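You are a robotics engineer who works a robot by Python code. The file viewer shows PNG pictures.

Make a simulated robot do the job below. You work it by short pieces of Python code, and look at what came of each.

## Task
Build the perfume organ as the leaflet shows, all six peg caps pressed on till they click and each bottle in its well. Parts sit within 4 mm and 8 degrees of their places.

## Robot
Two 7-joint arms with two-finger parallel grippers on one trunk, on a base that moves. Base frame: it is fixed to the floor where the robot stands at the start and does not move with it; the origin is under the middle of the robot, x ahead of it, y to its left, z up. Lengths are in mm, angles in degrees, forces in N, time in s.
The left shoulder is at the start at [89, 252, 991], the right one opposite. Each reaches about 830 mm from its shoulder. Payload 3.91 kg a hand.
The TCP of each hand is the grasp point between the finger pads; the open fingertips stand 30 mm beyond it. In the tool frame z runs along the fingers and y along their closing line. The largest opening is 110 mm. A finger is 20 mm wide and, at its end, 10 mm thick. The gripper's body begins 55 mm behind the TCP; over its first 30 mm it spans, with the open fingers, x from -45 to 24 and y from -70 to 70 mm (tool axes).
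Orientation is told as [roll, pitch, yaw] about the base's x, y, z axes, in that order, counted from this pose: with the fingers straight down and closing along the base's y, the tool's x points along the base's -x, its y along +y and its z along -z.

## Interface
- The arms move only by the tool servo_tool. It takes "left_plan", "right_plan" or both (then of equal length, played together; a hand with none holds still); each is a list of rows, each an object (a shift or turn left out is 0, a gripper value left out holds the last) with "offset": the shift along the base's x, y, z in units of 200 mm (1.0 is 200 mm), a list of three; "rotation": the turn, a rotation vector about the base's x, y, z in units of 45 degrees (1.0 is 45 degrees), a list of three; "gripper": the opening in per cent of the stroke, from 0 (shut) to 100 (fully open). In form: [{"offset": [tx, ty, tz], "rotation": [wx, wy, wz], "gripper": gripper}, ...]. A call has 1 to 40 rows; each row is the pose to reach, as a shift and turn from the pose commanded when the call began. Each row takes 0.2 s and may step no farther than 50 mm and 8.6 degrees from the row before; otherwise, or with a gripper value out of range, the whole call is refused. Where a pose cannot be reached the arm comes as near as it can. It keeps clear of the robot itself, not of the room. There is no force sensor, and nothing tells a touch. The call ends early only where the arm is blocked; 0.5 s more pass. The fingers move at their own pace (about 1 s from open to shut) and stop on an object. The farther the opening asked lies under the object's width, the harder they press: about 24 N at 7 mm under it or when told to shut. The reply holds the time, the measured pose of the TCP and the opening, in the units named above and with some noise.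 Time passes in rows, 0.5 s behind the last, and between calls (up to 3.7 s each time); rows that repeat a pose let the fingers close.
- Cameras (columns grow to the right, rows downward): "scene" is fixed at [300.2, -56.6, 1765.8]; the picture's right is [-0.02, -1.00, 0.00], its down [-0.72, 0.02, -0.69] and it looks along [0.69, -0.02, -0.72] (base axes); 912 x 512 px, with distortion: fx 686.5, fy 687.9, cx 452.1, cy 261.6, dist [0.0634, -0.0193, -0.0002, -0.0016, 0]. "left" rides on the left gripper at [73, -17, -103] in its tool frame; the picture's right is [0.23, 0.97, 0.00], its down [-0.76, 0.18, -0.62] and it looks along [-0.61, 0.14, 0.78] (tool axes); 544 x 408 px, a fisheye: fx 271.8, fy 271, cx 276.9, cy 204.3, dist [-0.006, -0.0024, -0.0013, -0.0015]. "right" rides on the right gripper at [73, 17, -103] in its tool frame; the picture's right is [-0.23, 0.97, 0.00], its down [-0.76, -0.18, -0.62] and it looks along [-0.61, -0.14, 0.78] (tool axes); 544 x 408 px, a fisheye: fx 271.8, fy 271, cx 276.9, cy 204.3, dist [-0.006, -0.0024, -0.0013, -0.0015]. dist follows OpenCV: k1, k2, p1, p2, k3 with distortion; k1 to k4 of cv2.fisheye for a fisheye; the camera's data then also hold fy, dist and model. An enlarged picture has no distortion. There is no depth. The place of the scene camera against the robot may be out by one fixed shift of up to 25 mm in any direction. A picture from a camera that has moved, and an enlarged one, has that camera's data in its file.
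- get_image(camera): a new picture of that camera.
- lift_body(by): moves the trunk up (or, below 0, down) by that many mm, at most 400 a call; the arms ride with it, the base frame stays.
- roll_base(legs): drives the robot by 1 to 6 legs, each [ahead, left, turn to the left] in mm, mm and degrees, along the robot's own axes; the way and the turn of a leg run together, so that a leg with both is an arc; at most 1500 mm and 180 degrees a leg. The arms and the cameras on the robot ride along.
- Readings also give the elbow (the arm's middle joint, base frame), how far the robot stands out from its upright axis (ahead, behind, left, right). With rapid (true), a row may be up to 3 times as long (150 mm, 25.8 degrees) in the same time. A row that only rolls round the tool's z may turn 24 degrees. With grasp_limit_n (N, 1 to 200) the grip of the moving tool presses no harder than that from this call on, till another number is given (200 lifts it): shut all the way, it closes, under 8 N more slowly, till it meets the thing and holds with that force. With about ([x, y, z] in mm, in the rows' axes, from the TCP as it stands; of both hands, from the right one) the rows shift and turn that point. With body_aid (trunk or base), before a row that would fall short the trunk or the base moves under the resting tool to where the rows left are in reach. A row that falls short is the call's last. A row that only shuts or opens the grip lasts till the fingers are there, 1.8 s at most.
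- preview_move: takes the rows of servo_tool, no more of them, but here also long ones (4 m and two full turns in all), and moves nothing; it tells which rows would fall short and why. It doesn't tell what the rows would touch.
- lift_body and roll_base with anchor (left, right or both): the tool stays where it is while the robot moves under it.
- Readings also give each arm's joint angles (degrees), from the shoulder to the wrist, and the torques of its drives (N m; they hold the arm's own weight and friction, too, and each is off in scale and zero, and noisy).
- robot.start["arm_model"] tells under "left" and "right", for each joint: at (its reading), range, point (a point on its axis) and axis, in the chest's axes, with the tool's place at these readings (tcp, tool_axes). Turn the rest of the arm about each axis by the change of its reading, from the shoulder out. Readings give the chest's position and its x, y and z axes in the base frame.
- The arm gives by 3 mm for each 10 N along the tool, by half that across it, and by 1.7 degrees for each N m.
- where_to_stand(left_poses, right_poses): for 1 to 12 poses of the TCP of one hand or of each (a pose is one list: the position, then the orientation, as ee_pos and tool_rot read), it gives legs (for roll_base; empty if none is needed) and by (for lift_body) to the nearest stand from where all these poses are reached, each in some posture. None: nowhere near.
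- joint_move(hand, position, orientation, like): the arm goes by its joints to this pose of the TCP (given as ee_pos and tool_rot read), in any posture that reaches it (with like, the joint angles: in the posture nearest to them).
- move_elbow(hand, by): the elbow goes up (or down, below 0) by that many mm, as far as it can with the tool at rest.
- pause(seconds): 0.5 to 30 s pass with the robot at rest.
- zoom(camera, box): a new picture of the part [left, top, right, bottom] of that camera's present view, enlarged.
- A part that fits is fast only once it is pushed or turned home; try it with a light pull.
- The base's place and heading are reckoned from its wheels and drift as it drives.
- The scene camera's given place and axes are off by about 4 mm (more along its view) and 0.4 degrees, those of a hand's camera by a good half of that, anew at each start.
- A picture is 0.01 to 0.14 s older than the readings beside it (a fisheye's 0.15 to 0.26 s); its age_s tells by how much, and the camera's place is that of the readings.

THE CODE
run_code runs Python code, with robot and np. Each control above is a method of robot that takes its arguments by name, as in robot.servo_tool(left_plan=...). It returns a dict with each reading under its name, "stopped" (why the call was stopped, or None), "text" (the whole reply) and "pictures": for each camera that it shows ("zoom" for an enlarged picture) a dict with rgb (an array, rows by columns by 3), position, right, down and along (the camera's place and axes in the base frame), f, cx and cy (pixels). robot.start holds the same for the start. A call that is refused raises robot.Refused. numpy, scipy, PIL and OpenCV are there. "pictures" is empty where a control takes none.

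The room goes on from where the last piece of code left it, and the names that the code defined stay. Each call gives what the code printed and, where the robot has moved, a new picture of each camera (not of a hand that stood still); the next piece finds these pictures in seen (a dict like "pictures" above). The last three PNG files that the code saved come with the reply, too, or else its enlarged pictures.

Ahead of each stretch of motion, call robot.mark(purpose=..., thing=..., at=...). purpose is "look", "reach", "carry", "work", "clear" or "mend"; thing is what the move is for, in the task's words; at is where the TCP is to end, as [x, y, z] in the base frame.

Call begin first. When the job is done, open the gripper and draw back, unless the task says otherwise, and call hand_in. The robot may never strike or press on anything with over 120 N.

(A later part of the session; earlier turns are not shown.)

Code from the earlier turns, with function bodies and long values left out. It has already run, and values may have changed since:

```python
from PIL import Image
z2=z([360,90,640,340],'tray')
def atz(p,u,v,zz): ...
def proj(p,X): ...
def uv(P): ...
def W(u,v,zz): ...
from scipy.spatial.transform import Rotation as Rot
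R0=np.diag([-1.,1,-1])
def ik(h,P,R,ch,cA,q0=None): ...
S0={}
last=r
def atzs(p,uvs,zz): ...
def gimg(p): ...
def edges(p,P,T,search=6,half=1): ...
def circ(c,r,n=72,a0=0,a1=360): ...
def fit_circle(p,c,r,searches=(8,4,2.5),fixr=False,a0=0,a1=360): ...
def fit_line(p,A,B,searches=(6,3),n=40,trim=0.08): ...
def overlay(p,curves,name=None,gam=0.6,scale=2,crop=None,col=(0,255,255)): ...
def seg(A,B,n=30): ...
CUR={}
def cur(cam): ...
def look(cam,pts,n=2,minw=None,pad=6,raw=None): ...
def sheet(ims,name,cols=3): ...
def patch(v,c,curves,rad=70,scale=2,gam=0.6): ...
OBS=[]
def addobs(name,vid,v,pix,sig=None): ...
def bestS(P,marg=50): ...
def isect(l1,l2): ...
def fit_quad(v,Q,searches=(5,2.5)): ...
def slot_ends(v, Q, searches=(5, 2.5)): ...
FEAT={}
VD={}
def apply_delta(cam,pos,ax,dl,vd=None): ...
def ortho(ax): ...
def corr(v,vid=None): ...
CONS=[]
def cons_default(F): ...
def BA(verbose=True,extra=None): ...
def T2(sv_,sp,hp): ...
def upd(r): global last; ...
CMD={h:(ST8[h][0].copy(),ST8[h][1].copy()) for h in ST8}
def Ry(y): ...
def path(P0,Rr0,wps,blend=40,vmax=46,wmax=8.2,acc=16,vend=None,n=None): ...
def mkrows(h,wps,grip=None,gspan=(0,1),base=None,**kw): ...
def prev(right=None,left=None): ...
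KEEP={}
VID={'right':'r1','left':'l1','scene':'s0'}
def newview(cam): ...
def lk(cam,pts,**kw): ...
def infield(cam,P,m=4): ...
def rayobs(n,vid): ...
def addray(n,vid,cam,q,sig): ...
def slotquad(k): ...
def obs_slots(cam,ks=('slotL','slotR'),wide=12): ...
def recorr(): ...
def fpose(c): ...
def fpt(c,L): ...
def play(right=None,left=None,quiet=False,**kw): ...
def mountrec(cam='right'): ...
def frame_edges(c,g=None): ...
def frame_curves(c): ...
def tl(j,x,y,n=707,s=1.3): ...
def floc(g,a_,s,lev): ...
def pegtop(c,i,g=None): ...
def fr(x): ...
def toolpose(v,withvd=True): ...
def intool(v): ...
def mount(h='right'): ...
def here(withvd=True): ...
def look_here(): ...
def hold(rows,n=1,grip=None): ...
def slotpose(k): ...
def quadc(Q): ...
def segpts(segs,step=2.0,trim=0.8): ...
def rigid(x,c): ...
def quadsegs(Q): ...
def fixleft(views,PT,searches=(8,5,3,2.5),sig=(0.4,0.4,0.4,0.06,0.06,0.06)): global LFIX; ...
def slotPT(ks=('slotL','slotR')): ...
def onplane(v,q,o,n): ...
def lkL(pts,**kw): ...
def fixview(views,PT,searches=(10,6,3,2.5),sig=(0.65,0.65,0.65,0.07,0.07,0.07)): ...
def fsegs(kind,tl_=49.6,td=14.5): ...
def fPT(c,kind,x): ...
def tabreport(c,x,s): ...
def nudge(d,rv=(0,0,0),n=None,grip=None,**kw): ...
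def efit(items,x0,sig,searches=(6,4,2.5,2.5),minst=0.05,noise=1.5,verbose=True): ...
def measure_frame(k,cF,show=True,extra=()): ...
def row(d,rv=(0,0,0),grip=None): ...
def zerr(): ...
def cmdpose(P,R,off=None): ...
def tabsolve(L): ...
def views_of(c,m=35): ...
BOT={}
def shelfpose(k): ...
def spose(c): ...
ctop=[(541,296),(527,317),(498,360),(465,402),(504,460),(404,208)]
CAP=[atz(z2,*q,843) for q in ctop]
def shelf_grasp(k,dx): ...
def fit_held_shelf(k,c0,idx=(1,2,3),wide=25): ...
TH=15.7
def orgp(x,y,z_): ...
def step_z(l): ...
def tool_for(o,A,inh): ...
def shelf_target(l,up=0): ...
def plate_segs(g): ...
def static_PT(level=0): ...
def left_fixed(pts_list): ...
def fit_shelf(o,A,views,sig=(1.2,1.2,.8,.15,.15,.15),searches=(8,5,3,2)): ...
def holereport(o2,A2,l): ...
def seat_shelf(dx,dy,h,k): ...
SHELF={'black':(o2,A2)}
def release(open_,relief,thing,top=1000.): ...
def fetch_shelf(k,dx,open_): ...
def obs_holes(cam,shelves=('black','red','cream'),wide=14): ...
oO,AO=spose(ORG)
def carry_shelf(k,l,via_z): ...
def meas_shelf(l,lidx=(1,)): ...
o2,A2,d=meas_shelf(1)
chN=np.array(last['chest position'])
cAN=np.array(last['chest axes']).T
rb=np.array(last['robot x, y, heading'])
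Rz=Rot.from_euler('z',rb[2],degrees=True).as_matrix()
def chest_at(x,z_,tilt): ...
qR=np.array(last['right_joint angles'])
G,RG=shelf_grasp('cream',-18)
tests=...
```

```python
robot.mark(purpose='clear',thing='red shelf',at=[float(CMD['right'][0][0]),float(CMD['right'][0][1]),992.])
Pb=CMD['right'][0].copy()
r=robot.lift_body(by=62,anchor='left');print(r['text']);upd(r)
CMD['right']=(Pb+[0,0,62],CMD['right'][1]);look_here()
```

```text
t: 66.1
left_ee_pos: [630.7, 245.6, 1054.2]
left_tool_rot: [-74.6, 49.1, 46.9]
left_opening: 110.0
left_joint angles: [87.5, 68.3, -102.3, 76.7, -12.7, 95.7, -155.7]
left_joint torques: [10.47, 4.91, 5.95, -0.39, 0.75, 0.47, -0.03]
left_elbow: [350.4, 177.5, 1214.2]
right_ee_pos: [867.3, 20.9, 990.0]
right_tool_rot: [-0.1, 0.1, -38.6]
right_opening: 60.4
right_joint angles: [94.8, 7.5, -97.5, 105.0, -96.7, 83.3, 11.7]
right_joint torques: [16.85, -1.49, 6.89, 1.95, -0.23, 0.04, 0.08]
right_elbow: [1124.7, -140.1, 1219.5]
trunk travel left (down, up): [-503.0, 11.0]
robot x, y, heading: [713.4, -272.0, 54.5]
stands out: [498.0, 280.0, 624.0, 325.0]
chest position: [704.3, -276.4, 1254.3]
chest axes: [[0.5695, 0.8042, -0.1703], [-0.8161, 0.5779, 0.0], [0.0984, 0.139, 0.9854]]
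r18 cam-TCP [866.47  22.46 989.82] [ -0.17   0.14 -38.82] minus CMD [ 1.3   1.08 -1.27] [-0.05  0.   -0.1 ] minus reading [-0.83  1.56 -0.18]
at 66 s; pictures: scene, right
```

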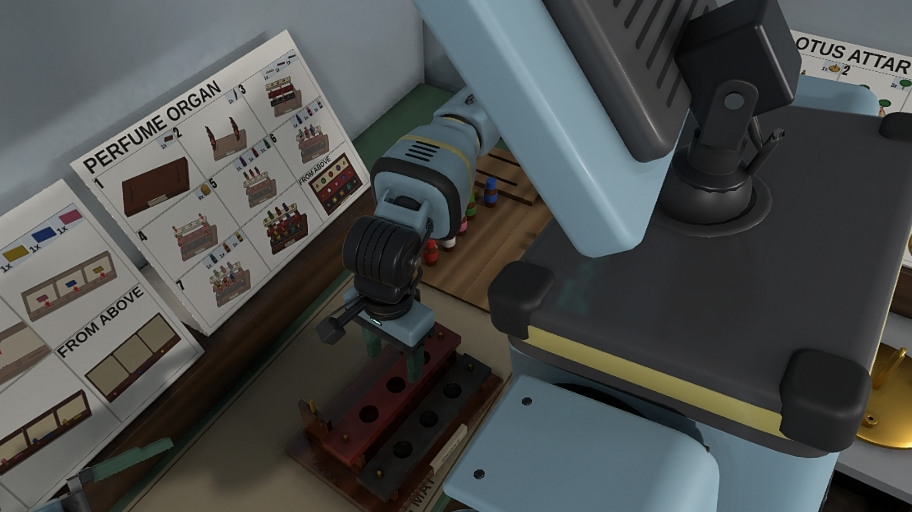

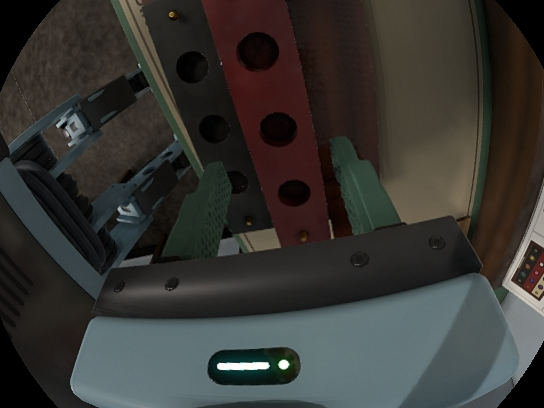

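```python
newview('scene');newview('left');VID['scene']='s0'
for l,k in enumerate('BR'):
    for i,xx in((1,-58),(2,0),(3,58)): FEAT[f'p{k}{i}']=orgp(xx+0.6,(l-1)*55+(0.0,1.0)[l],step_z(l)+TH)
for l in range(3):
    for k,xx in(('L',-105),('R',105)): FEAT[f'g{k}{l}']=orgp(xx,(l-1)*55+0.5,step_z(l)+24.4)
def obs_feat(cam,names,r0,wide=10,tol=0.55,pats=None,rad=None):
    for n in names:
        c=FEAT[n]
        if not infield(cam,c,3) or (cam!='scene' and proj(CUR[cam],[c])[0][1]>246): continue
        v=lk(cam,circ(c,r0+3,8)[0]);res=fit_circle(v,c,r0,searches=[s for s in(wide,8,4,2.5) if s<=wide])
        good=res is not None and abs(res[1]-r0)<tol and res[2]<0.13 and res[3]>65
        if res is not None: print(cam,n,'ok' if good else 'BAD',res[0]-c,round(res[1],2),round(res[2],3),res[3])
        if good: addobs(n,VID[cam],v,proj(v,[res[0]])[0],sig=5e-4 if cam=='left' else None)
        if pats is not None and res is not None: pats.append(patch(v,res[0],[circ(res[0],res[1],40)[0]],rad=rad or 60,scale=120/(rad or 60)))
WELLS=[f'p{k}{i}' for k in'BR' for i in(1,2,3)]
pats=[]
for cam in('scene','right','left'): obs_feat(cam,WELLS,13.7,wide=12,pats=None)
SD=BA();recorr()
for c in CUR.values(): corr(c)
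print({n:(AO@(FEAT[n]-oO)).round(2).tolist() for n in WELLS})
PEGS=[f'g{k}{l}' for l in range(3) for k in'LR'];PV={}
for cam in('scene','right','left'):
    for n in PEGS:
        c=FEAT[n]
        if infield(cam,c,3): v=lk(cam,[c]);PV[cam,n]=v;pats.append(patch(v,c,[circ(c,1.9,20)[0],circ(c-[0,0,3],3,30)[0]],rad=30,scale=4))
        else: pats.append(Image.new('RGB',(240,240)))
sheet(pats,'sheet',6)
```

```text
scene pB1 ok [-0.16 -0.24  0.  ] 13.69 0.052 83
scene pB2 ok [-0.03 -0.3   0.  ] 13.68 0.037 87
scene pB3 ok [ 0.   -0.41  0.  ] 13.68 0.043 84
scene pR1 ok [0.64 0.4  0.  ] 13.76 0.048 81
scene pR2 ok [0.68 0.32 0.  ] 13.77 0.051 81
scene pR3 BAD [-0.14 -0.75  0.  ] 12.51 0.082 53
right pB1 ok [-1.72 -0.61  0.  ] 13.96 0.052 84
right pB2 ok [-1.11 -0.91  0.  ] 13.85 0.051 77
right pB3 ok [-0.8  -1.21  0.  ] 13.77 0.049 77
right pR1 ok [-0.56  0.43  0.  ] 13.59 0.042 85
right pR2 ok [0.11 0.04 0.  ] 13.83 0.067 79
right pR3 ok [ 0.34 -0.74  0.  ] 13.79 0.079 84
left pB1 ok [ 0.03 -0.25  0.  ] 13.45 0.069 90
left pB2 ok [ 0.15 -0.06  0.  ] 13.37 0.082 90
left pB3 ok [-0.11  0.44  0.  ] 13.34 0.118 90
left pR1 ok [ 1.58 -0.39  0.  ] 13.51 0.107 90
left pR2 ok [ 1.5  -0.17  0.  ] 13.45 0.1 90
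left pR3 ok [1.29 0.01 0.  ] 13.45 0.07 90
cost 32.9 n 409 171
scene [ 11.5   22.74 -28.07   0.08   0.01  -1.2 ] +- [0.98 1.09 1.92 0.04 0.04 0.06]
right [-0.5  -1.45 -2.09  0.11 -0.11  0.03] +- [0.28 1.02 1.26 0.04 0.05 0.05]
left [-1.8  -1.02  2.53 -0.35  0.07  0.13] +- [1.11 1.17 1.34 0.09 0.1  0.1 ]
r1 [-0.25 -0.2   0.28 -0.02  0.08  0.04] max ('slotL_r', np.float64(0.2)) med 0.05
s0 None max ('slotL_r', np.float64(0.12)) med 0.06
l1 [ 0.38  0.09 -0.17  0.09  0.01  0.02] max ('slotR_f', np.float64(0.2)) med 0.135
r2 [-0.11 -0.1  -0.34  0.    0.05 -0.06] max ('black2', np.float64(0.07)) med 0.04
r3 [ 0.53 -0.09  0.29 -0.02  0.03 -0.01] max ('black0', np.float64(0.06)) med 0.04
r4 [-0.95 -0.23 -0.04 -0.03 -0.01 -0.08] max ('black2', np.float64(0.07)) med 0.035
r5 [-0.57 -0.52  0.14 -0.03  0.01 -0.02] max ('cream0', np.float64(0.02)) med 0.02
r6 [ 0.    0.84 -0.37  0.03  0.01  0.02] max ('red0', np.float64(0.02)) med 0.015
r7 [ 0.11  0.09  0.06  0.02 -0.01 -0.02] max ('red0', np.float64(0.02)) med 0.02
r8 [0.64 0.15 0.49 0.04 0.04 0.03] max ('black2', np.float64(0.08)) med 0.04
r11 [ 0.17  0.51  0.92 -0.02 -0.03  0.08] max ('red3', np.float64(0.04)) med 0.03
r15 [-0.02  0.03 -1.15  0.01 -0.02 -0.03] max ('cream0', np.float64(0.02)) med 0.02
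r18 [ 0.07 -0.34 -0.26  0.01 -0.03  0.04] max ('pB3', np.float64(0.03)) med 0.02
l14 [-0.07 -0.19  0.15 -0.06 -0.   -0.02] max ('pR2', np.float64(0.25)) med 0.15
{'pB1': [-58.15, -55.87, 36.93], 'pB2': [-0.06, -55.78, 36.76], 'pB3': [57.93, -55.83, 36.6], 'pR1': [-57.96, 1.02, 72.03], 'pR2': [0.16, 1.12, 71.69], 'pR3': [58.12, 0.74, 71.78]}
at 66 s; pictures: sheet.png
```

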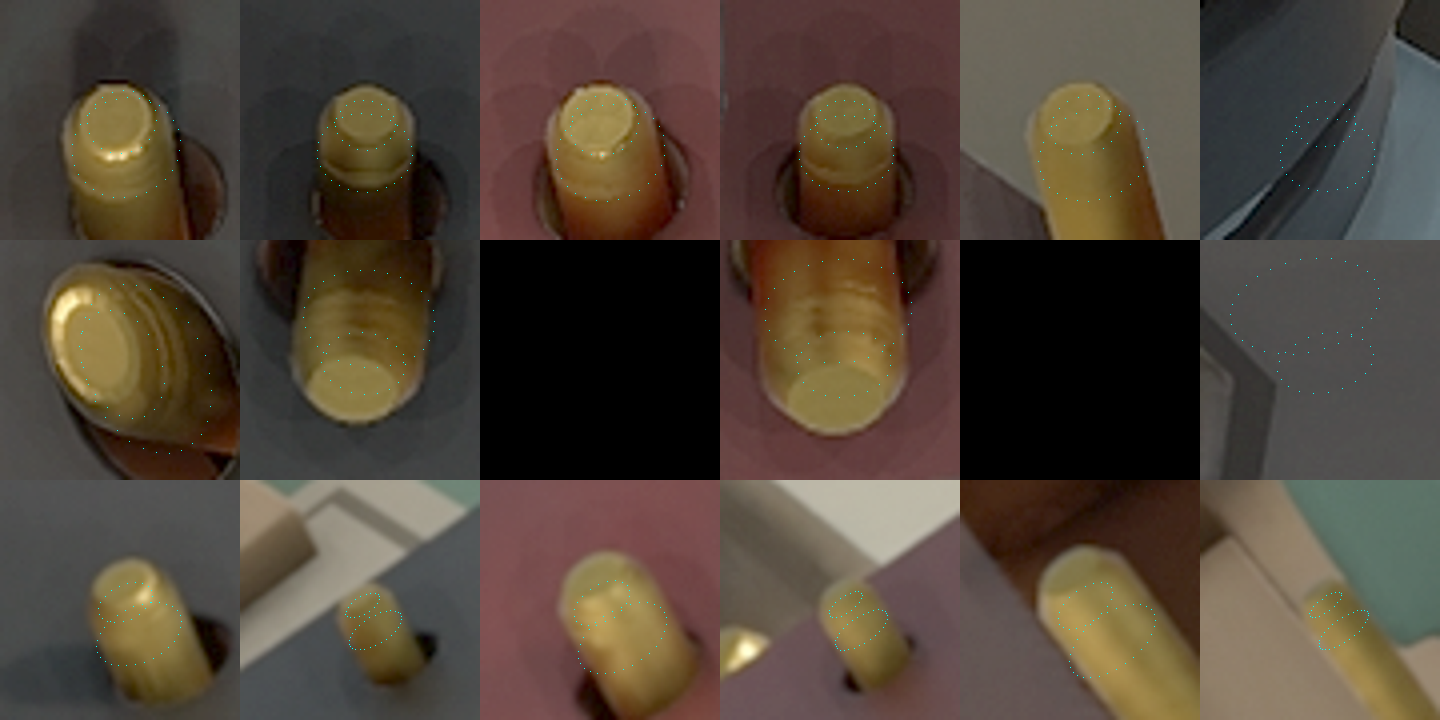

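```python
def unpatch(v,c,q,rad,scale):
    x,y=proj(v,[c])[0];return (int(x-rad)+(q[0]+0.5)/scale-0.5,int(y-rad)+(q[1]+0.5)/scale-0.5)
eye={'scene':dict(gL0=(116,118),gR0=(125,111),gL1=(116,118),gR1=(125,111),gL2=(120,113)),'right':dict(gL0=(95,107),gR0=(112,148),gR1=(116,158)),'left':dict(gL0=(124,101),gR0=(122,116),gL1=(116,93),gR1=(120,110),gL2=(119,87),gR2=(120,112))}
tmp=[(n,VID[cam],PV[cam,n],unpatch(PV[cam,n],FEAT[n],q,30,4),{'scene':2e-4,'right':5e-4,'left':8e-4}[cam]) for cam,D in eye.items() for n,q in D.items()]
for t in tmp: addobs(*t)
def cons_org(F,D):
    r=[]
    for grp in(['pB1','pB2','pB3'],['pR1','pR2','pR3'],['pC1','pC2','pC3']):
        zz=np.array([F[k][2] for k in grp if k in F])
        if len(zz): r+=list((zz-zz.mean())/0.05)
    for k in'LR':
        e=F[f'g{k}2']-2*F[f'g{k}1']+F[f'g{k}0'];r+=list(e/0.1)
    for l in range(3): r.append((F[f'gL{l}'][2]-F[f'gR{l}'][2])/0.1)
    return np.array(r)
CONS[:]=[cons_org]
SD=BA(False);recorr()
for c in CUR.values(): corr(c)
sL,sR=slotpose('slotL'),slotpose('slotR');ORG=np.r_[(sL[:3]+sR[:3])/2,sL[3]-90];oO,AO=spose(ORG);print(ORG)
print({n:(AO@(FEAT[n]-oO)).round(2).tolist() for n in WELLS+PEGS})
print(here()[0]-CMD['right'][0])
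def fetch_shelf(k,dx,open_,off):
    G,RG=shelf_grasp(k,dx);Gc,Rc=cmdpose(G,RG,off=off);P0,R0_=CMD['right']
    rr=hold(mkrows('right',[(W(-110,150,1000),R0_),(W(50,105,960),Rc),([Gc[0],Gc[1],925],Rc),(Gc,Rc)],blend=[70,50,25],grip=open_),1,0)
    if prev(rr):
        robot.mark(purpose='reach',thing=k+' shelf',at=[float(a) for a in G])
        play(rr);look_here()
        o,A=fit_held_shelf(k,shelfpose(k),wide=30,idx=(1,2));P,R=here();inh=(R.T@(o-P),A@R);print('shelf in tool',inh[0],Rot.from_matrix(inh[1]@R0).as_rotvec(degrees=True));return inh
INH=fetch_shelf('cream',-18,55,np.array([1.4,0.4,-1.2]))
```

```text
[865.19  21.83 839.87 -38.65]
{'pB1': [-58.02, -56.0, 36.87], 'pB2': [0.03, -55.9, 36.86], 'pB3': [57.92, -55.94, 36.85], 'pR1': [-57.83, 0.91, 71.97], 'pR2': [0.18, 0.99, 71.96], 'pR3': [58.12, 0.62, 71.97], 'gL0': [-105.42, -54.84, 45.56], 'gR0': [104.8, -54.86, 45.57], 'gL1': [-105.4, -0.08, 80.87], 'gR1': [104.57, 0.0, 80.87], 'gL2': [-105.37, 54.66, 116.18], 'gR2': [104.32, 54.87, 116.17]}
[ 1.43  0.74 -1.46]
every row is in reach
right t 70.5 n 16 pos [1160.  -249.9  859.7] rpy [0.1, 0.0, -33.4] err [ 2.16  0.37 -2.  ] [-0.02 -0.   -0.22] open 49.5 q [84.9, 75.4, -114.4, 125.8, -118.8, 61.7, -33.5] chest [705.0, -276.0, 1252.8]
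r19 cam-TCP [1158.61 -248.94  860.27] [  0.09   0.04 -33.25] minus CMD [ 0.77  1.32 -1.43] [ 0.    0.03 -0.08] minus reading [-1.39  0.96  0.57]
efit [-1.52  0.48  0.4  -0.34  0.33  0.07  0.14] +- [0.07 0.07 0.14 0.26 0.21 0.06 0.03] n [55, 59] med px 0.54
shelf in tool [-17.51  -0.83  17.85] [ 0.56 -0.05 -0.25]
at 70 s; pictures: scene, right, wells.png
```

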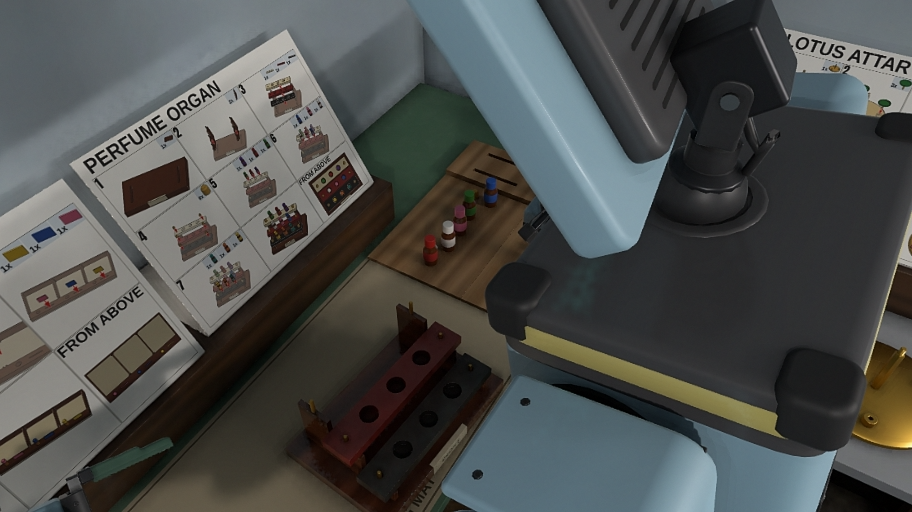

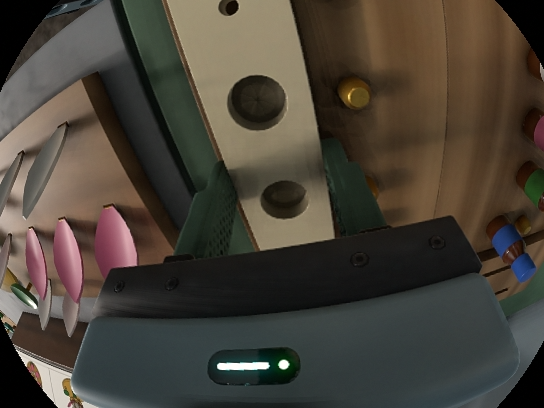

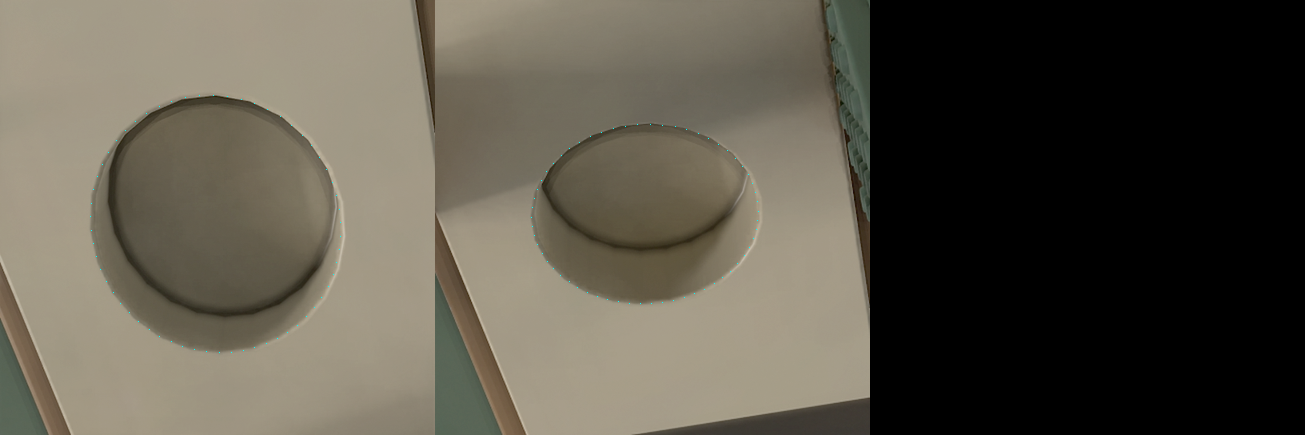

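```python
INH=(np.array([-17.5,-0.6,17.85]),R0.copy())
TH=15.9
def step_z(l): return 21+35.05*l
def carry_shelf(k,l,via_z):
    T,RT=shelf_target(l,24.7+11);T=T-AO[0]*0.4;Tc,Rc=cmdpose(T,RT,off=np.array([1.4,0.8,-1.2]));P0,R0_=CMD['right']
    rr=mkrows('right',[([P0[0],P0[1],930],R0_),(W(30,130,via_z),Rc),([Tc[0],Tc[1],via_z],Rc),(Tc,Rc)],blend=[35,60,15],acc=14)
    if prev(rr):
        robot.mark(purpose='carry',thing=k+' shelf',at=[float(a) for a in shelf_target(l)[0]])
        play(rr);return meas_shelf(l,lidx=(0,1))
o2,A2,d=carry_shelf('cream',2,1018)
```

```text
every row is in reach
right t 73.9 n 16 pos [885.7  76.5 999.9] rpy [-0.1, -0.2, -38.9] err [ 1.17  0.87 -1.72] [-0.3  -0.04 -0.15] open 49.5 q [97.2, 4.3, -96.9, 92.1, -93.1, 83.2, 1.8] chest [706.0, -276.6, 1253.2]
r20 cam-TCP [ 887.25   75.96 1000.7 ] [ -0.06  -0.11 -38.9 ] minus CMD [ 2.72  0.33 -0.91] [-0.22  0.01 -0.15] minus reading [ 1.55 -0.54  0.8 ]
efit [ 0.72 -0.39  0.47 -0.03 -0.07 -0.01] +- [0.41 0.37 0.41 0.05 0.05 0.05] n [208, 10] med px 0.29
efit [-1.9   0.81  2.51  0.1   0.11  0.19] +- [0.13 0.1  0.15 0.13 0.12 0.09] n [84, 49] med px 0.34
holes vs pegs (x along, y back, z bottom above step): [[-1.04, -0.1, 38.59], [-1.04, -0.34, 38.46]]
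at 74 s; pictures: scene, right, a.png, b.png
```

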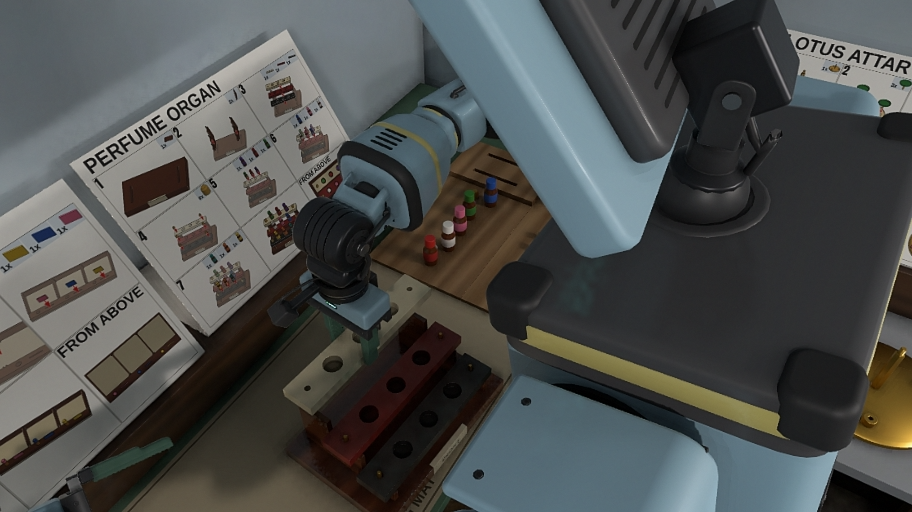

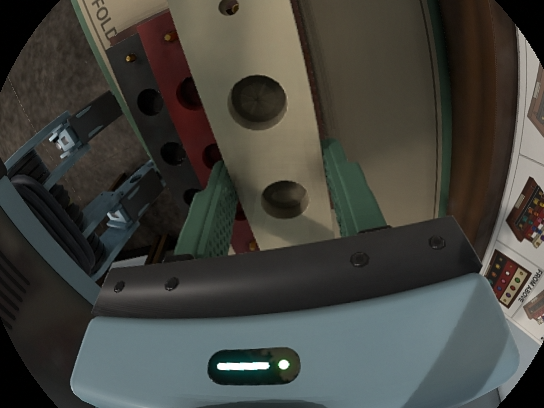

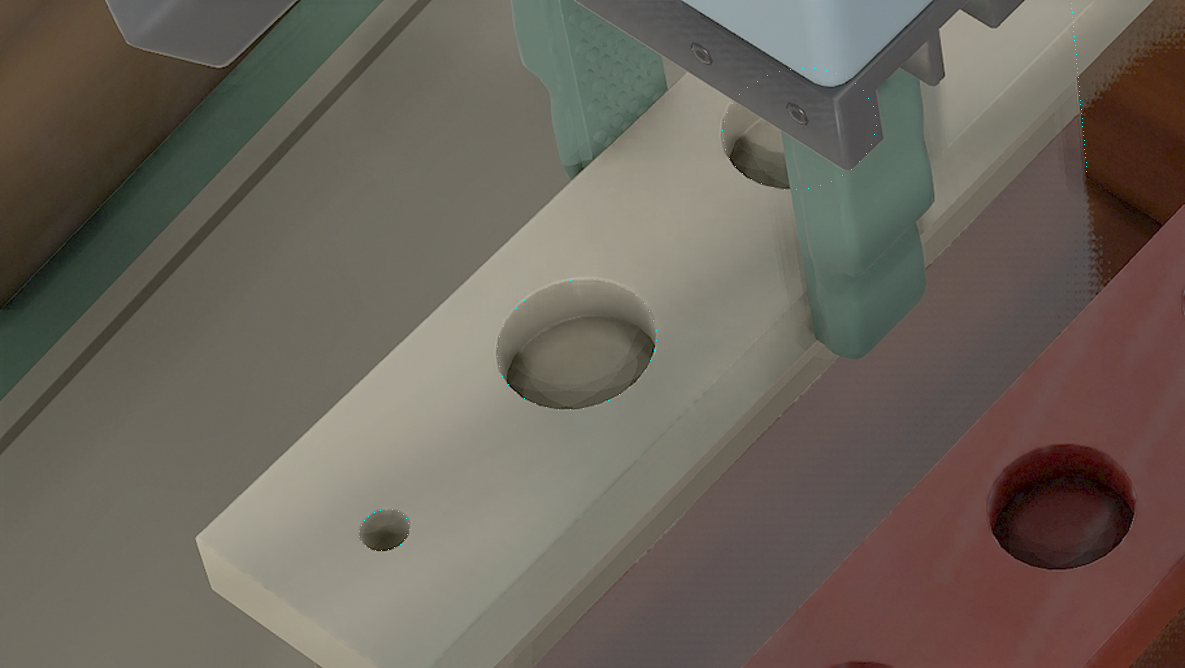

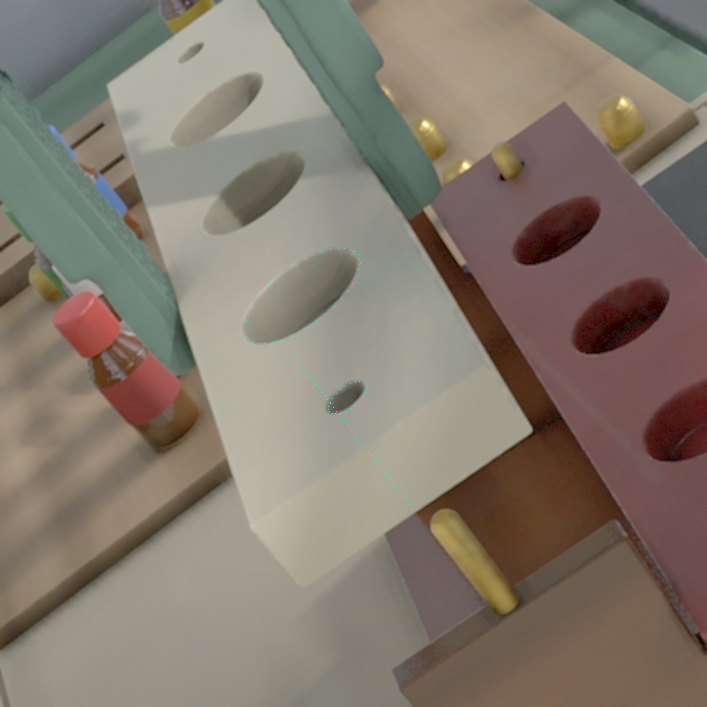

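```python
obs_feat('right',['pB1','pB2'],13.75,wide=14)
pats=[]
obs_feat('right',['gL0','gL1'],1.95,wide=8,tol=0.3,pats=pats,rad=40)
OBS[:]=[o for o in OBS if not(o[1]==VID['right'] and o[0].startswith('g'))]
SD=BA(False);recorr()
for c in CUR.values(): corr(c)
P,R=here();o=P+R@INH[0];A=INH[1]@R.T;print(VD[VID['right']],P-CMD['right'][0]);holereport(o,A,2)
c=o-A[0]*105;v=lk('right',[c]);pats.append(patch(v,c,[circ(c,4.1,40)[0],circ(c-[0,0,TH],4.1,40)[0],circ(FEAT['gL2'],1.95,30)[0]],rad=80,scale=3))
c=o+A[0]*105;v=lk('scene',[c]);pats.append(patch(v,c,[circ(c,4.1,40)[0],circ(o2+A2[0]*105,4.1,12)[0]],rad=40,scale=6))
sheet(pats,'sheet',4)
```

```text
right pB1 ok [0.96 1.14 0.  ] 13.61 0.052 86
right pB2 ok [0.28 1.75 0.  ] 13.46 0.063 78
right gL0 ok [1.61 0.75 0.  ] 1.97 0.022 84
right gL1 BAD [2.32 0.5  0.  ] 2.5 0.086 76
[ 0.02  0.2   1.5  -0.04 -0.01 -0.  ] [2.76 0.47 0.63]
holes vs pegs (x along, y back, z bottom above step): [[0.94, 0.92, 37.32], [0.94, -0.0, 37.82]]
at 74 s; pictures: sheet.png
```

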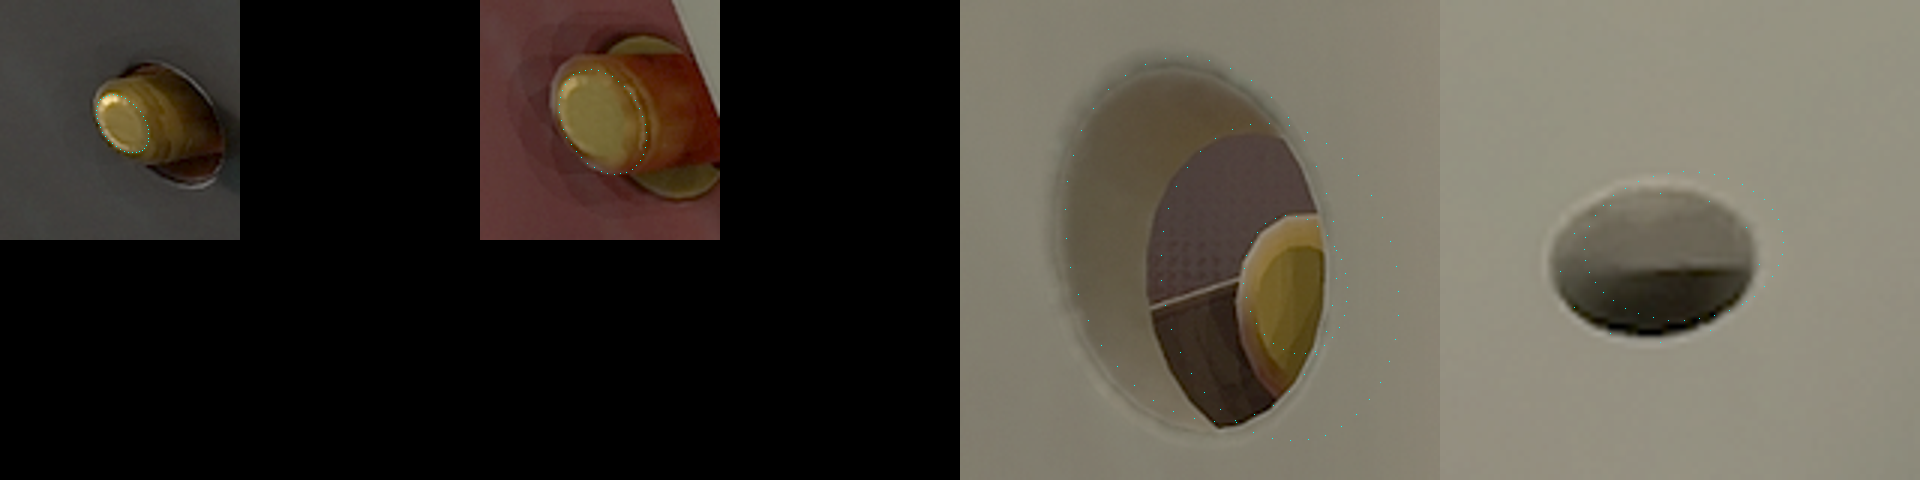

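```python
ok_=seat_shelf(-0.7,-0.7,37.2,'cream')
o2,A2,d=meas_shelf(2)
```

```text
right t 75.3 n 5 pos [885.9  75.9 980.6] rpy [-0.1, -0.2, -38.9] err [ 2.35  0.38 -1.22] [-0.3  -0.04 -0.15] open 49.5 q [95.4, 4.0, -98.4, 91.5, -94.9, 81.7, 1.8] chest [705.8, -276.5, 1253.2]
z lag -1.0162714395163448 -0.540541573430005
right t 76.5 n 5 pos [885.5  77.  963.2] rpy [0.1, -0.1, -38.9] err [1.95 1.48 0.78] [-0.08 -0.09 -0.15] open 49.5 q [93.9, 3.6, -99.5, 90.6, -96.4, 80.3, 1.7] chest [705.7, -276.9, 1253.4]
z lag 1.304513437694709
r21 cam-TCP [884.69  75.97 963.65] [  0.14  -0.03 -38.98] minus CMD [1.14 0.45 1.23] [-0.01 -0.06 -0.23] minus reading [-0.81 -1.03  0.45]
efit [ 0.2  -0.09  0.38 -0.02 -0.03  0.01] +- [0.4  0.34 0.4  0.05 0.05 0.04] n [213, 29] med px 0.24
efit [ 0.63  1.06 -0.16 -0.01 -0.08  0.03] +- [0.16 0.12 0.2  0.14 0.13 0.12] n [79, 26] med px 0.46
holes vs pegs (x along, y back, z bottom above step): [[-1.21, 0.64, -1.4], [-1.22, -0.47, -1.05]]
at 77 s; pictures: scene, right, a.png, b.png
```

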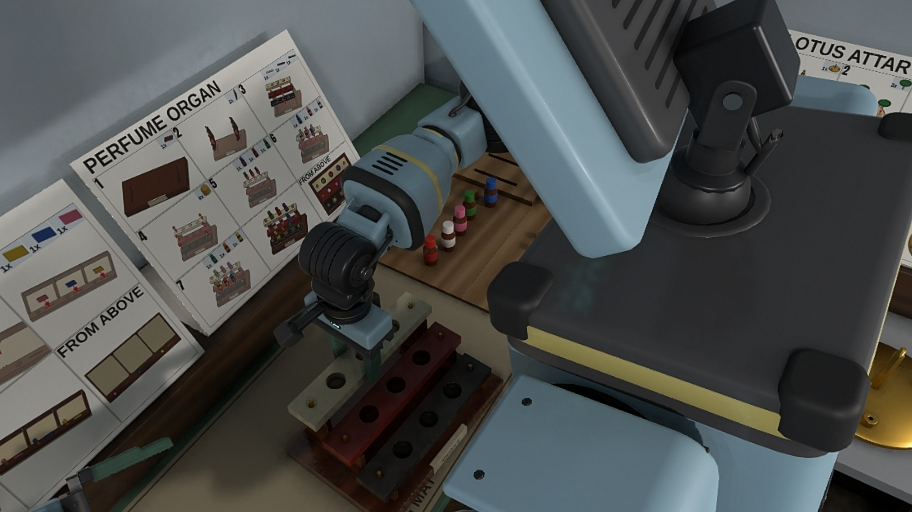

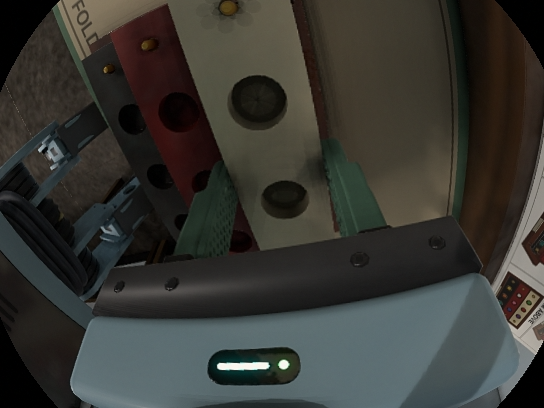

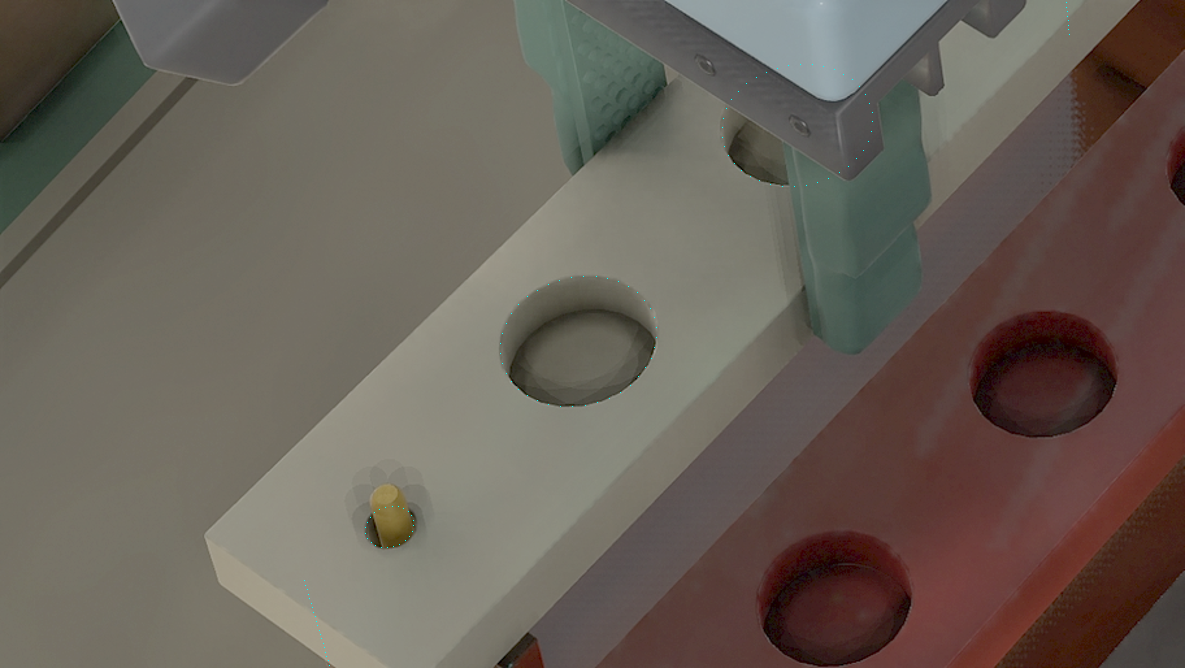

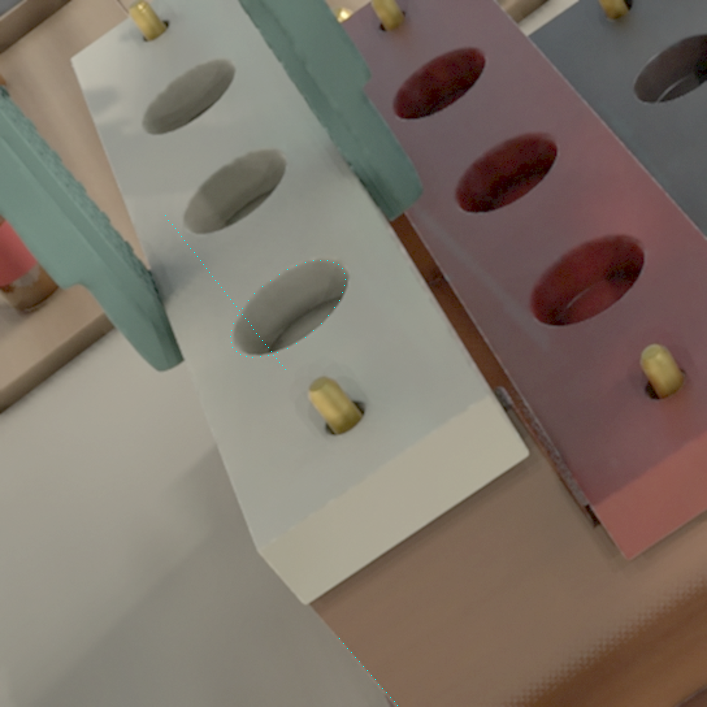

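```python
recorr()
ALLV=list(S0.values())+[v for k in('r1','r2','r3','r4','r11','r15') for v in KEEP[k]]
ZT=FEAT['red2'][2]-TH;print('tray top',ZT)
CAP=[atz(corr(z2),*q,ZT+15) for q in ctop]
pats=[]
for i in(2,3):
    for k,v in views_of(CAP[i],25).items():
        mm=v['f']/np.dot(CAP[i]-v['position'],v['along']);c=CAP[i]
        pats.append(patch(v,c-[0,0,7],[circ(c,5,30)[0],circ(c-[0,0,15],8,40)[0],circ(c-[0,0,5],8,40)[0]],rad=int(mm*18),scale=160/int(mm*18)));print(i,k)
sheet(pats,'sheet',5)
```

```text
tray top 826.2219518710627
2 s
2 r1
2 r2
2 r11
2 r15
3 s
3 r1
3 r2
3 r11
3 r15
at 77 s; pictures: sheet.png
```

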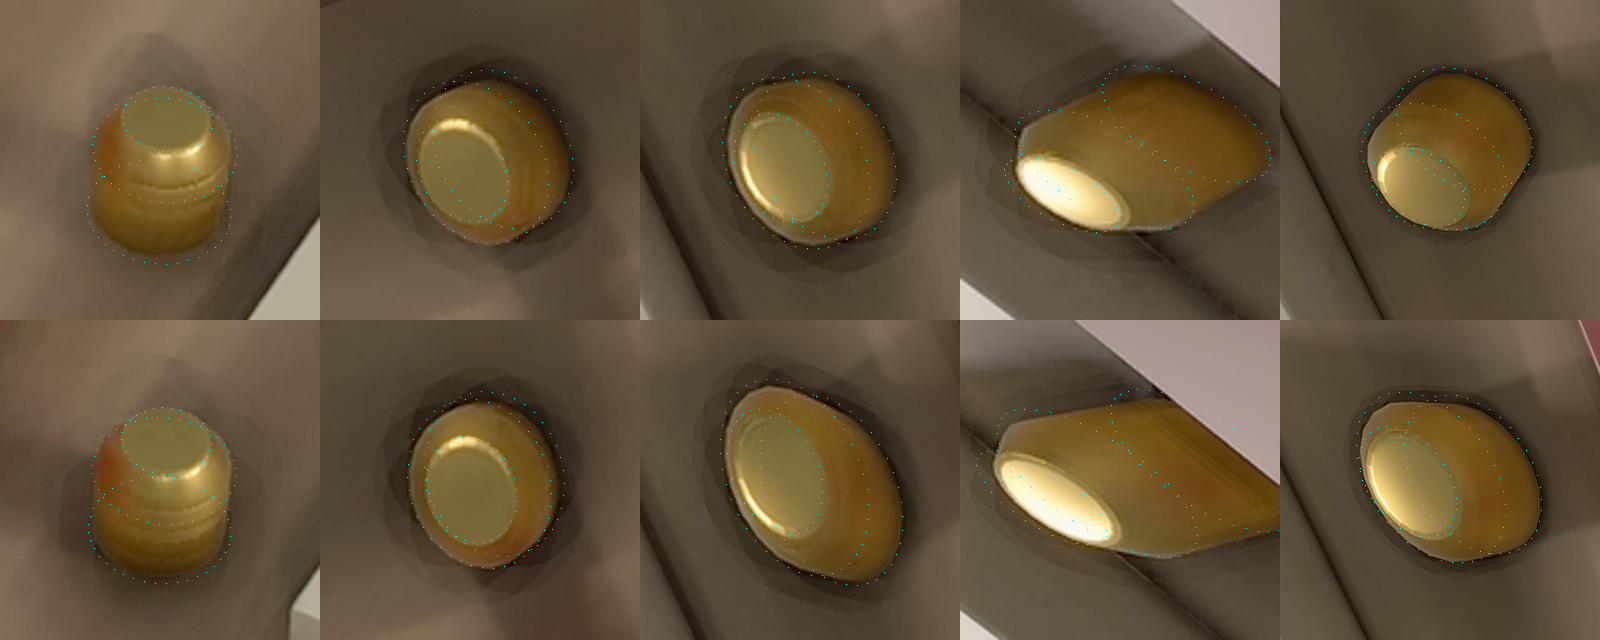

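```python
from scipy.spatial import ConvexHull
def rev_samples(v,c,prof,full=(),n=72,lines=(),skip=()):
    """outline samples of a convex body of revolution: list of (ring i, ring j, t, angle)"""
    th=np.radians(np.arange(n)*360/n);pts=[];idx=[]
    for i,(r,z_) in enumerate(prof):
        pts.append(np.array(c)+np.stack([r*np.cos(th),r*np.sin(th),z_+0*th],1));idx+=[(i,k) for k in range(n)]
    q=proj(v,np.vstack(pts));hv=set(ConvexHull(q).vertices);S=[]
    for j,(i,k) in enumerate(idx):
        if i in skip: continue
        if i in full or (j in hv and (i*n+(k+1)%n) in hv and (i*n+(k-1)%n) in hv): S.append((i,i,0,th[k]))
    dv=v['position']-np.array(c);ph=np.arctan2(dv[1],dv[0]);D=np.hypot(dv[0],dv[1])
    for i,j in lines:
        if D>prof[i][0]*2.5:
            al=np.arccos(prof[i][0]/D)
            for s_ in(-1,1):
                for t in np.linspace(0.1,0.9,9): S.append((i,j,t,ph+s_*al))
    return np.array(S)
def rev_PT(S,c,prof):
    pr=np.array(prof,float);i=S[:,0].astype(int);j=S[:,1].astype(int);t=S[:,2];a_=S[:,3]
    rz=pr[i]*(1-t[:,None])+pr[j]*t[:,None]
    P=np.array(c)+np.stack([rz[:,0]*np.cos(a_),rz[:,0]*np.sin(a_),rz[:,1]],1)
    T=np.where((i==j)[:,None],np.stack([-np.sin(a_),np.cos(a_),0*a_],1),np.array([0,0,1.]))
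    return P,T
def capprof(g): return [(g[0],0),(g[0],g[1]),(g[2],g[3])]
CG=np.array([7.6,11,5,15.3]);pats=[]
def cap_items(views,c0,g=None):
    items=[]
    for v in views:
        S=rev_samples(v,c0,capprof(CG),full=(2,),n=48,lines=[(0,1)])
        v['ss']=max(0.6,v['f']/np.dot(c0-v['position'],v['along'])/6)
        items.append((v,lambda x,S=S:rev_PT(S,c0+x[:3],capprof(CG+x[3:7] if len(x)>3 else CG))))
    return items
for i in(2,3):
    c0=np.r_[CAP[i][:2],ZT];items=cap_items([v for k,v in views_of(CAP[i],25).items() if not(i==3 and k=='r11')],c0)
    x=efit(items,np.zeros(7),[1,1,.5,.5,1,.5,1],searches=(6,4,3,2));print(CG+x[3:])
    if i==2: x2=x
    for v,f in items:
        mm=v['f']/np.dot(CAP[i]-v['position'],v['along']);pats.append(patch(v,c0+[0,0,8],[f(x)[0]],rad=int(mm*18),scale=160/int(mm*18)))
CG=CG+(x[3:]+x2[3:])/2;print(CG)
CAPP=[]
for i in range(6):
    c0=np.r_[CAP[i][:2],ZT];vs=views_of(CAP[i],25);items=cap_items([v for k,v in vs.items() if k in('s','r1','r2','r3','r15') and not(i==5 and k in('s','r1'))],c0)
    x=efit(items,np.zeros(3),[1.5,1.5,.3],searches=(8,5,3,2));CAPP.append(c0+x);print(i,list(vs),CAPP[-1],uv(CAPP[-1]))
sheet(pats,'sheet',5)
```

```text
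efit [ 0.37  0.24  0.07 -0.15 -0.12 -0.01 -0.9 ] +- [0.02 0.04 0.11 0.03 0.19 0.02 0.11] n [57, 96, 104, 50, 98] med px 0.22
[ 7.45 10.88  4.99 14.4 ]
efit [ 0.41  0.04  0.13 -0.13 -0.23 -0.   -0.97] +- [0.03 0.03 0.15 0.03 0.21 0.02 0.16] n [72, 97, 103, 101] med px 0.18
[ 7.47 10.77  5.   14.33]
[ 7.46 10.82  5.   14.37]
efit [1.16 0.68 0.47] +- [0.1  0.09 0.16] n [41, 21, 46] med px 0.38
0 ['s', 'r1', 'r2', 'r11'] [1236.2  -240.52  826.69] [140.78 108.86]
efit [ 1.49 -0.55  0.18] +- [0.04 0.05 0.11] n [65, 77, 112] med px 0.21
1 ['s', 'r1', 'r2', 'r11'] [1210.06 -225.56  826.4 ] [110.7  107.49]
efit [0.37 0.25 0.12] +- [0.02 0.04 0.07] n [59, 94, 103, 101] med px 0.21
2 ['s', 'r1', 'r2', 'r11', 'r15'] [1157.11 -192.74  826.35] [ 48.41 106.82]
efit [0.41 0.04 0.1 ] +- [0.03 0.03 0.07] n [74, 95, 104, 105] med px 0.17
3 ['s', 'r1', 'r2', 'r11', 'r15'] [1109.52 -159.47  826.32] [ -9.61 109.42]
efit [-0.52 -0.61  0.1 ] +- [0.03 0.04 0.06] n [68, 96, 75] med px 0.22
4 ['s', 'r1', 'r15'] [1043.81 -185.78  826.32] [-50.99  51.99]
efit [ 0.91 -0.4  -0.06] +- [0.1  0.06 0.18] n [48, 32] med px 0.36
5 ['s', 'r1', 'r2', 'r3'] [1364.62 -125.18  826.16] [187.42 275.06]
at 77 s; pictures: sheet.png
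```

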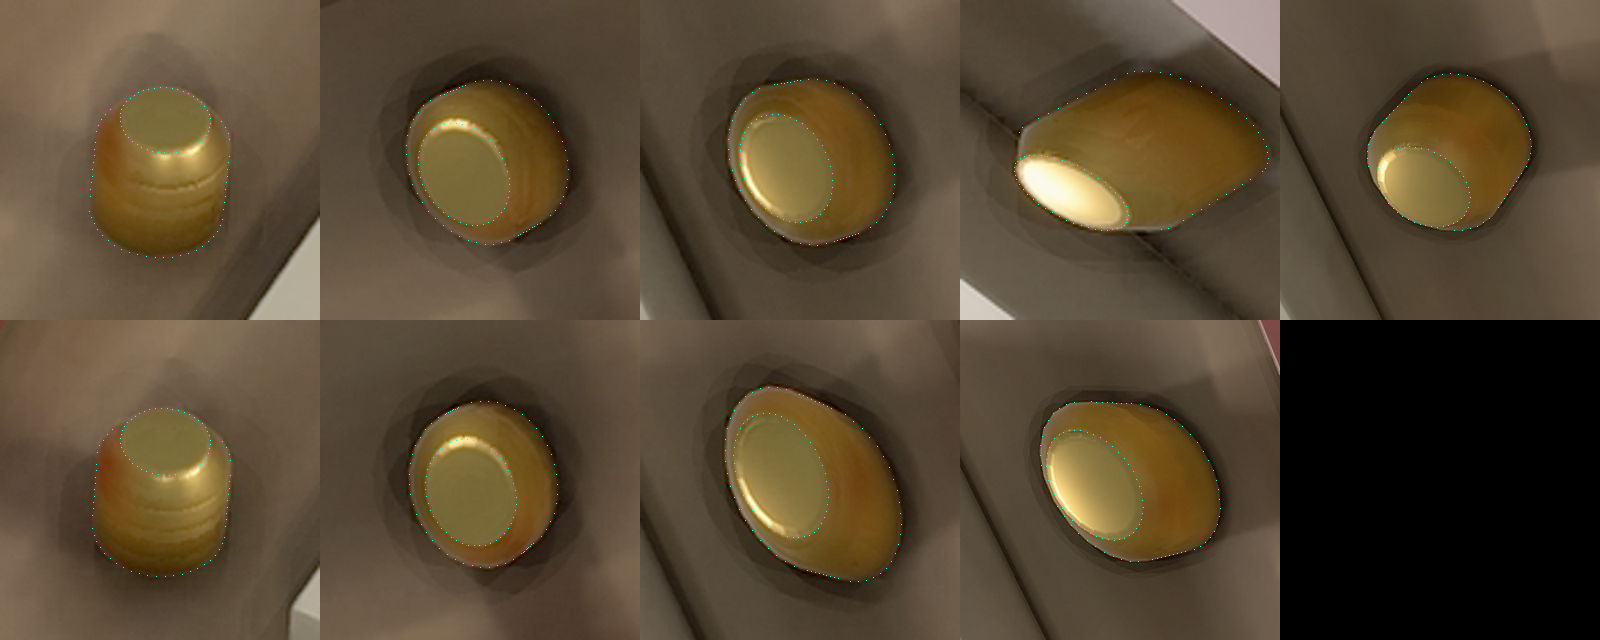

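```python
def cap_in_hand(show='held',c0t=None):
    """bottom centre of the held cap in the tool frame (axis taken along the tool)"""
    P,R=here();c0=P+R@(np.array([0,-0.5,33.]) if c0t is None else c0t)
    v=lk('right',[c0,c0+[0,0,14]],n=3);S=rev_samples(v,c0,capprof(CG),full=(2,),n=64,lines=[(0,1)])
    Pt=(rev_PT(S,c0,capprof(CG))[0]-P)@R;S=S[(S[:,0]==2)|(np.abs(Pt[:,1]+0.5)<5.5)]
    fn=lambda x:rev_PT(S,c0+x[:3],capprof(CG))
    x=efit([(v,fn)],np.zeros(3),[1.5,1.5,1.5],searches=(22,14,8,4,3),minst=0.03)
    c=R.T@(c0+x-P);print('cap in tool',c)
    im=patch(v,c0+[0,0,7],[fn(x)[0]],rad=170,scale=1.5)
    if show: im.save(show+'.png')
    return c
OFFT=np.array([1.1,0.7,-1.2])
def fetch_cap(i,yaw=-38.65,open_=24,via=None,off=None,first=None,gspan=0.2):
    G=CAPP[i].copy();G[2]=ZT+3.0+30;RG=Ry(yaw);G=G-RG@np.array([0,-0.5,0]);Gc,Rc=cmdpose(G,RG,off=OFFT if off is None else off);P0,R0_=CMD['right']
    wp=[([P0[0],P0[1],first or 1003],R0_)]+(via or [(W(-130,165,first or 1003),R0_)])+[([Gc[0],Gc[1],915],Rc),(Gc,Rc)]
    rr=hold(mkrows('right',wp,blend=[30,60,30,30],grip=open_,gspan=(gspan,1)),1,0)
    if prev(rr):
        robot.mark(purpose='reach',thing='peg cap',at=[float(a) for a in G])
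        play(rr);look_here();return cap_in_hand()
release(55,2.0,'cream shelf')
CH=fetch_cap(3)
```

```text
every row is in reach
right t 81.0 n 14 pos [1111.1 -160.   857.8] rpy [0.2, -0.1, -38.9] err [ 2.37 -0.22 -2.62] [-0.01 -0.15 -0.15] open 14.1 q [84.4, 57.0, -111.0, 120.9, -116.9, 66.3, -15.2] chest [705.7, -276.7, 1253.4]
r22 cam-TCP [1111.68 -160.12  859.81] [  0.21  -0.02 -38.86] minus CMD [ 2.95 -0.34 -0.61] [ 0.05 -0.1  -0.11] minus reading [ 0.58 -0.12  2.01]
efit [-0.91  0.47  0.56] +- [0.13 0.17 0.35] n [97] med px 0.47
cap in tool [ 1.01 -0.71 32.44]
at 81 s; pictures: scene, right, held.png
```

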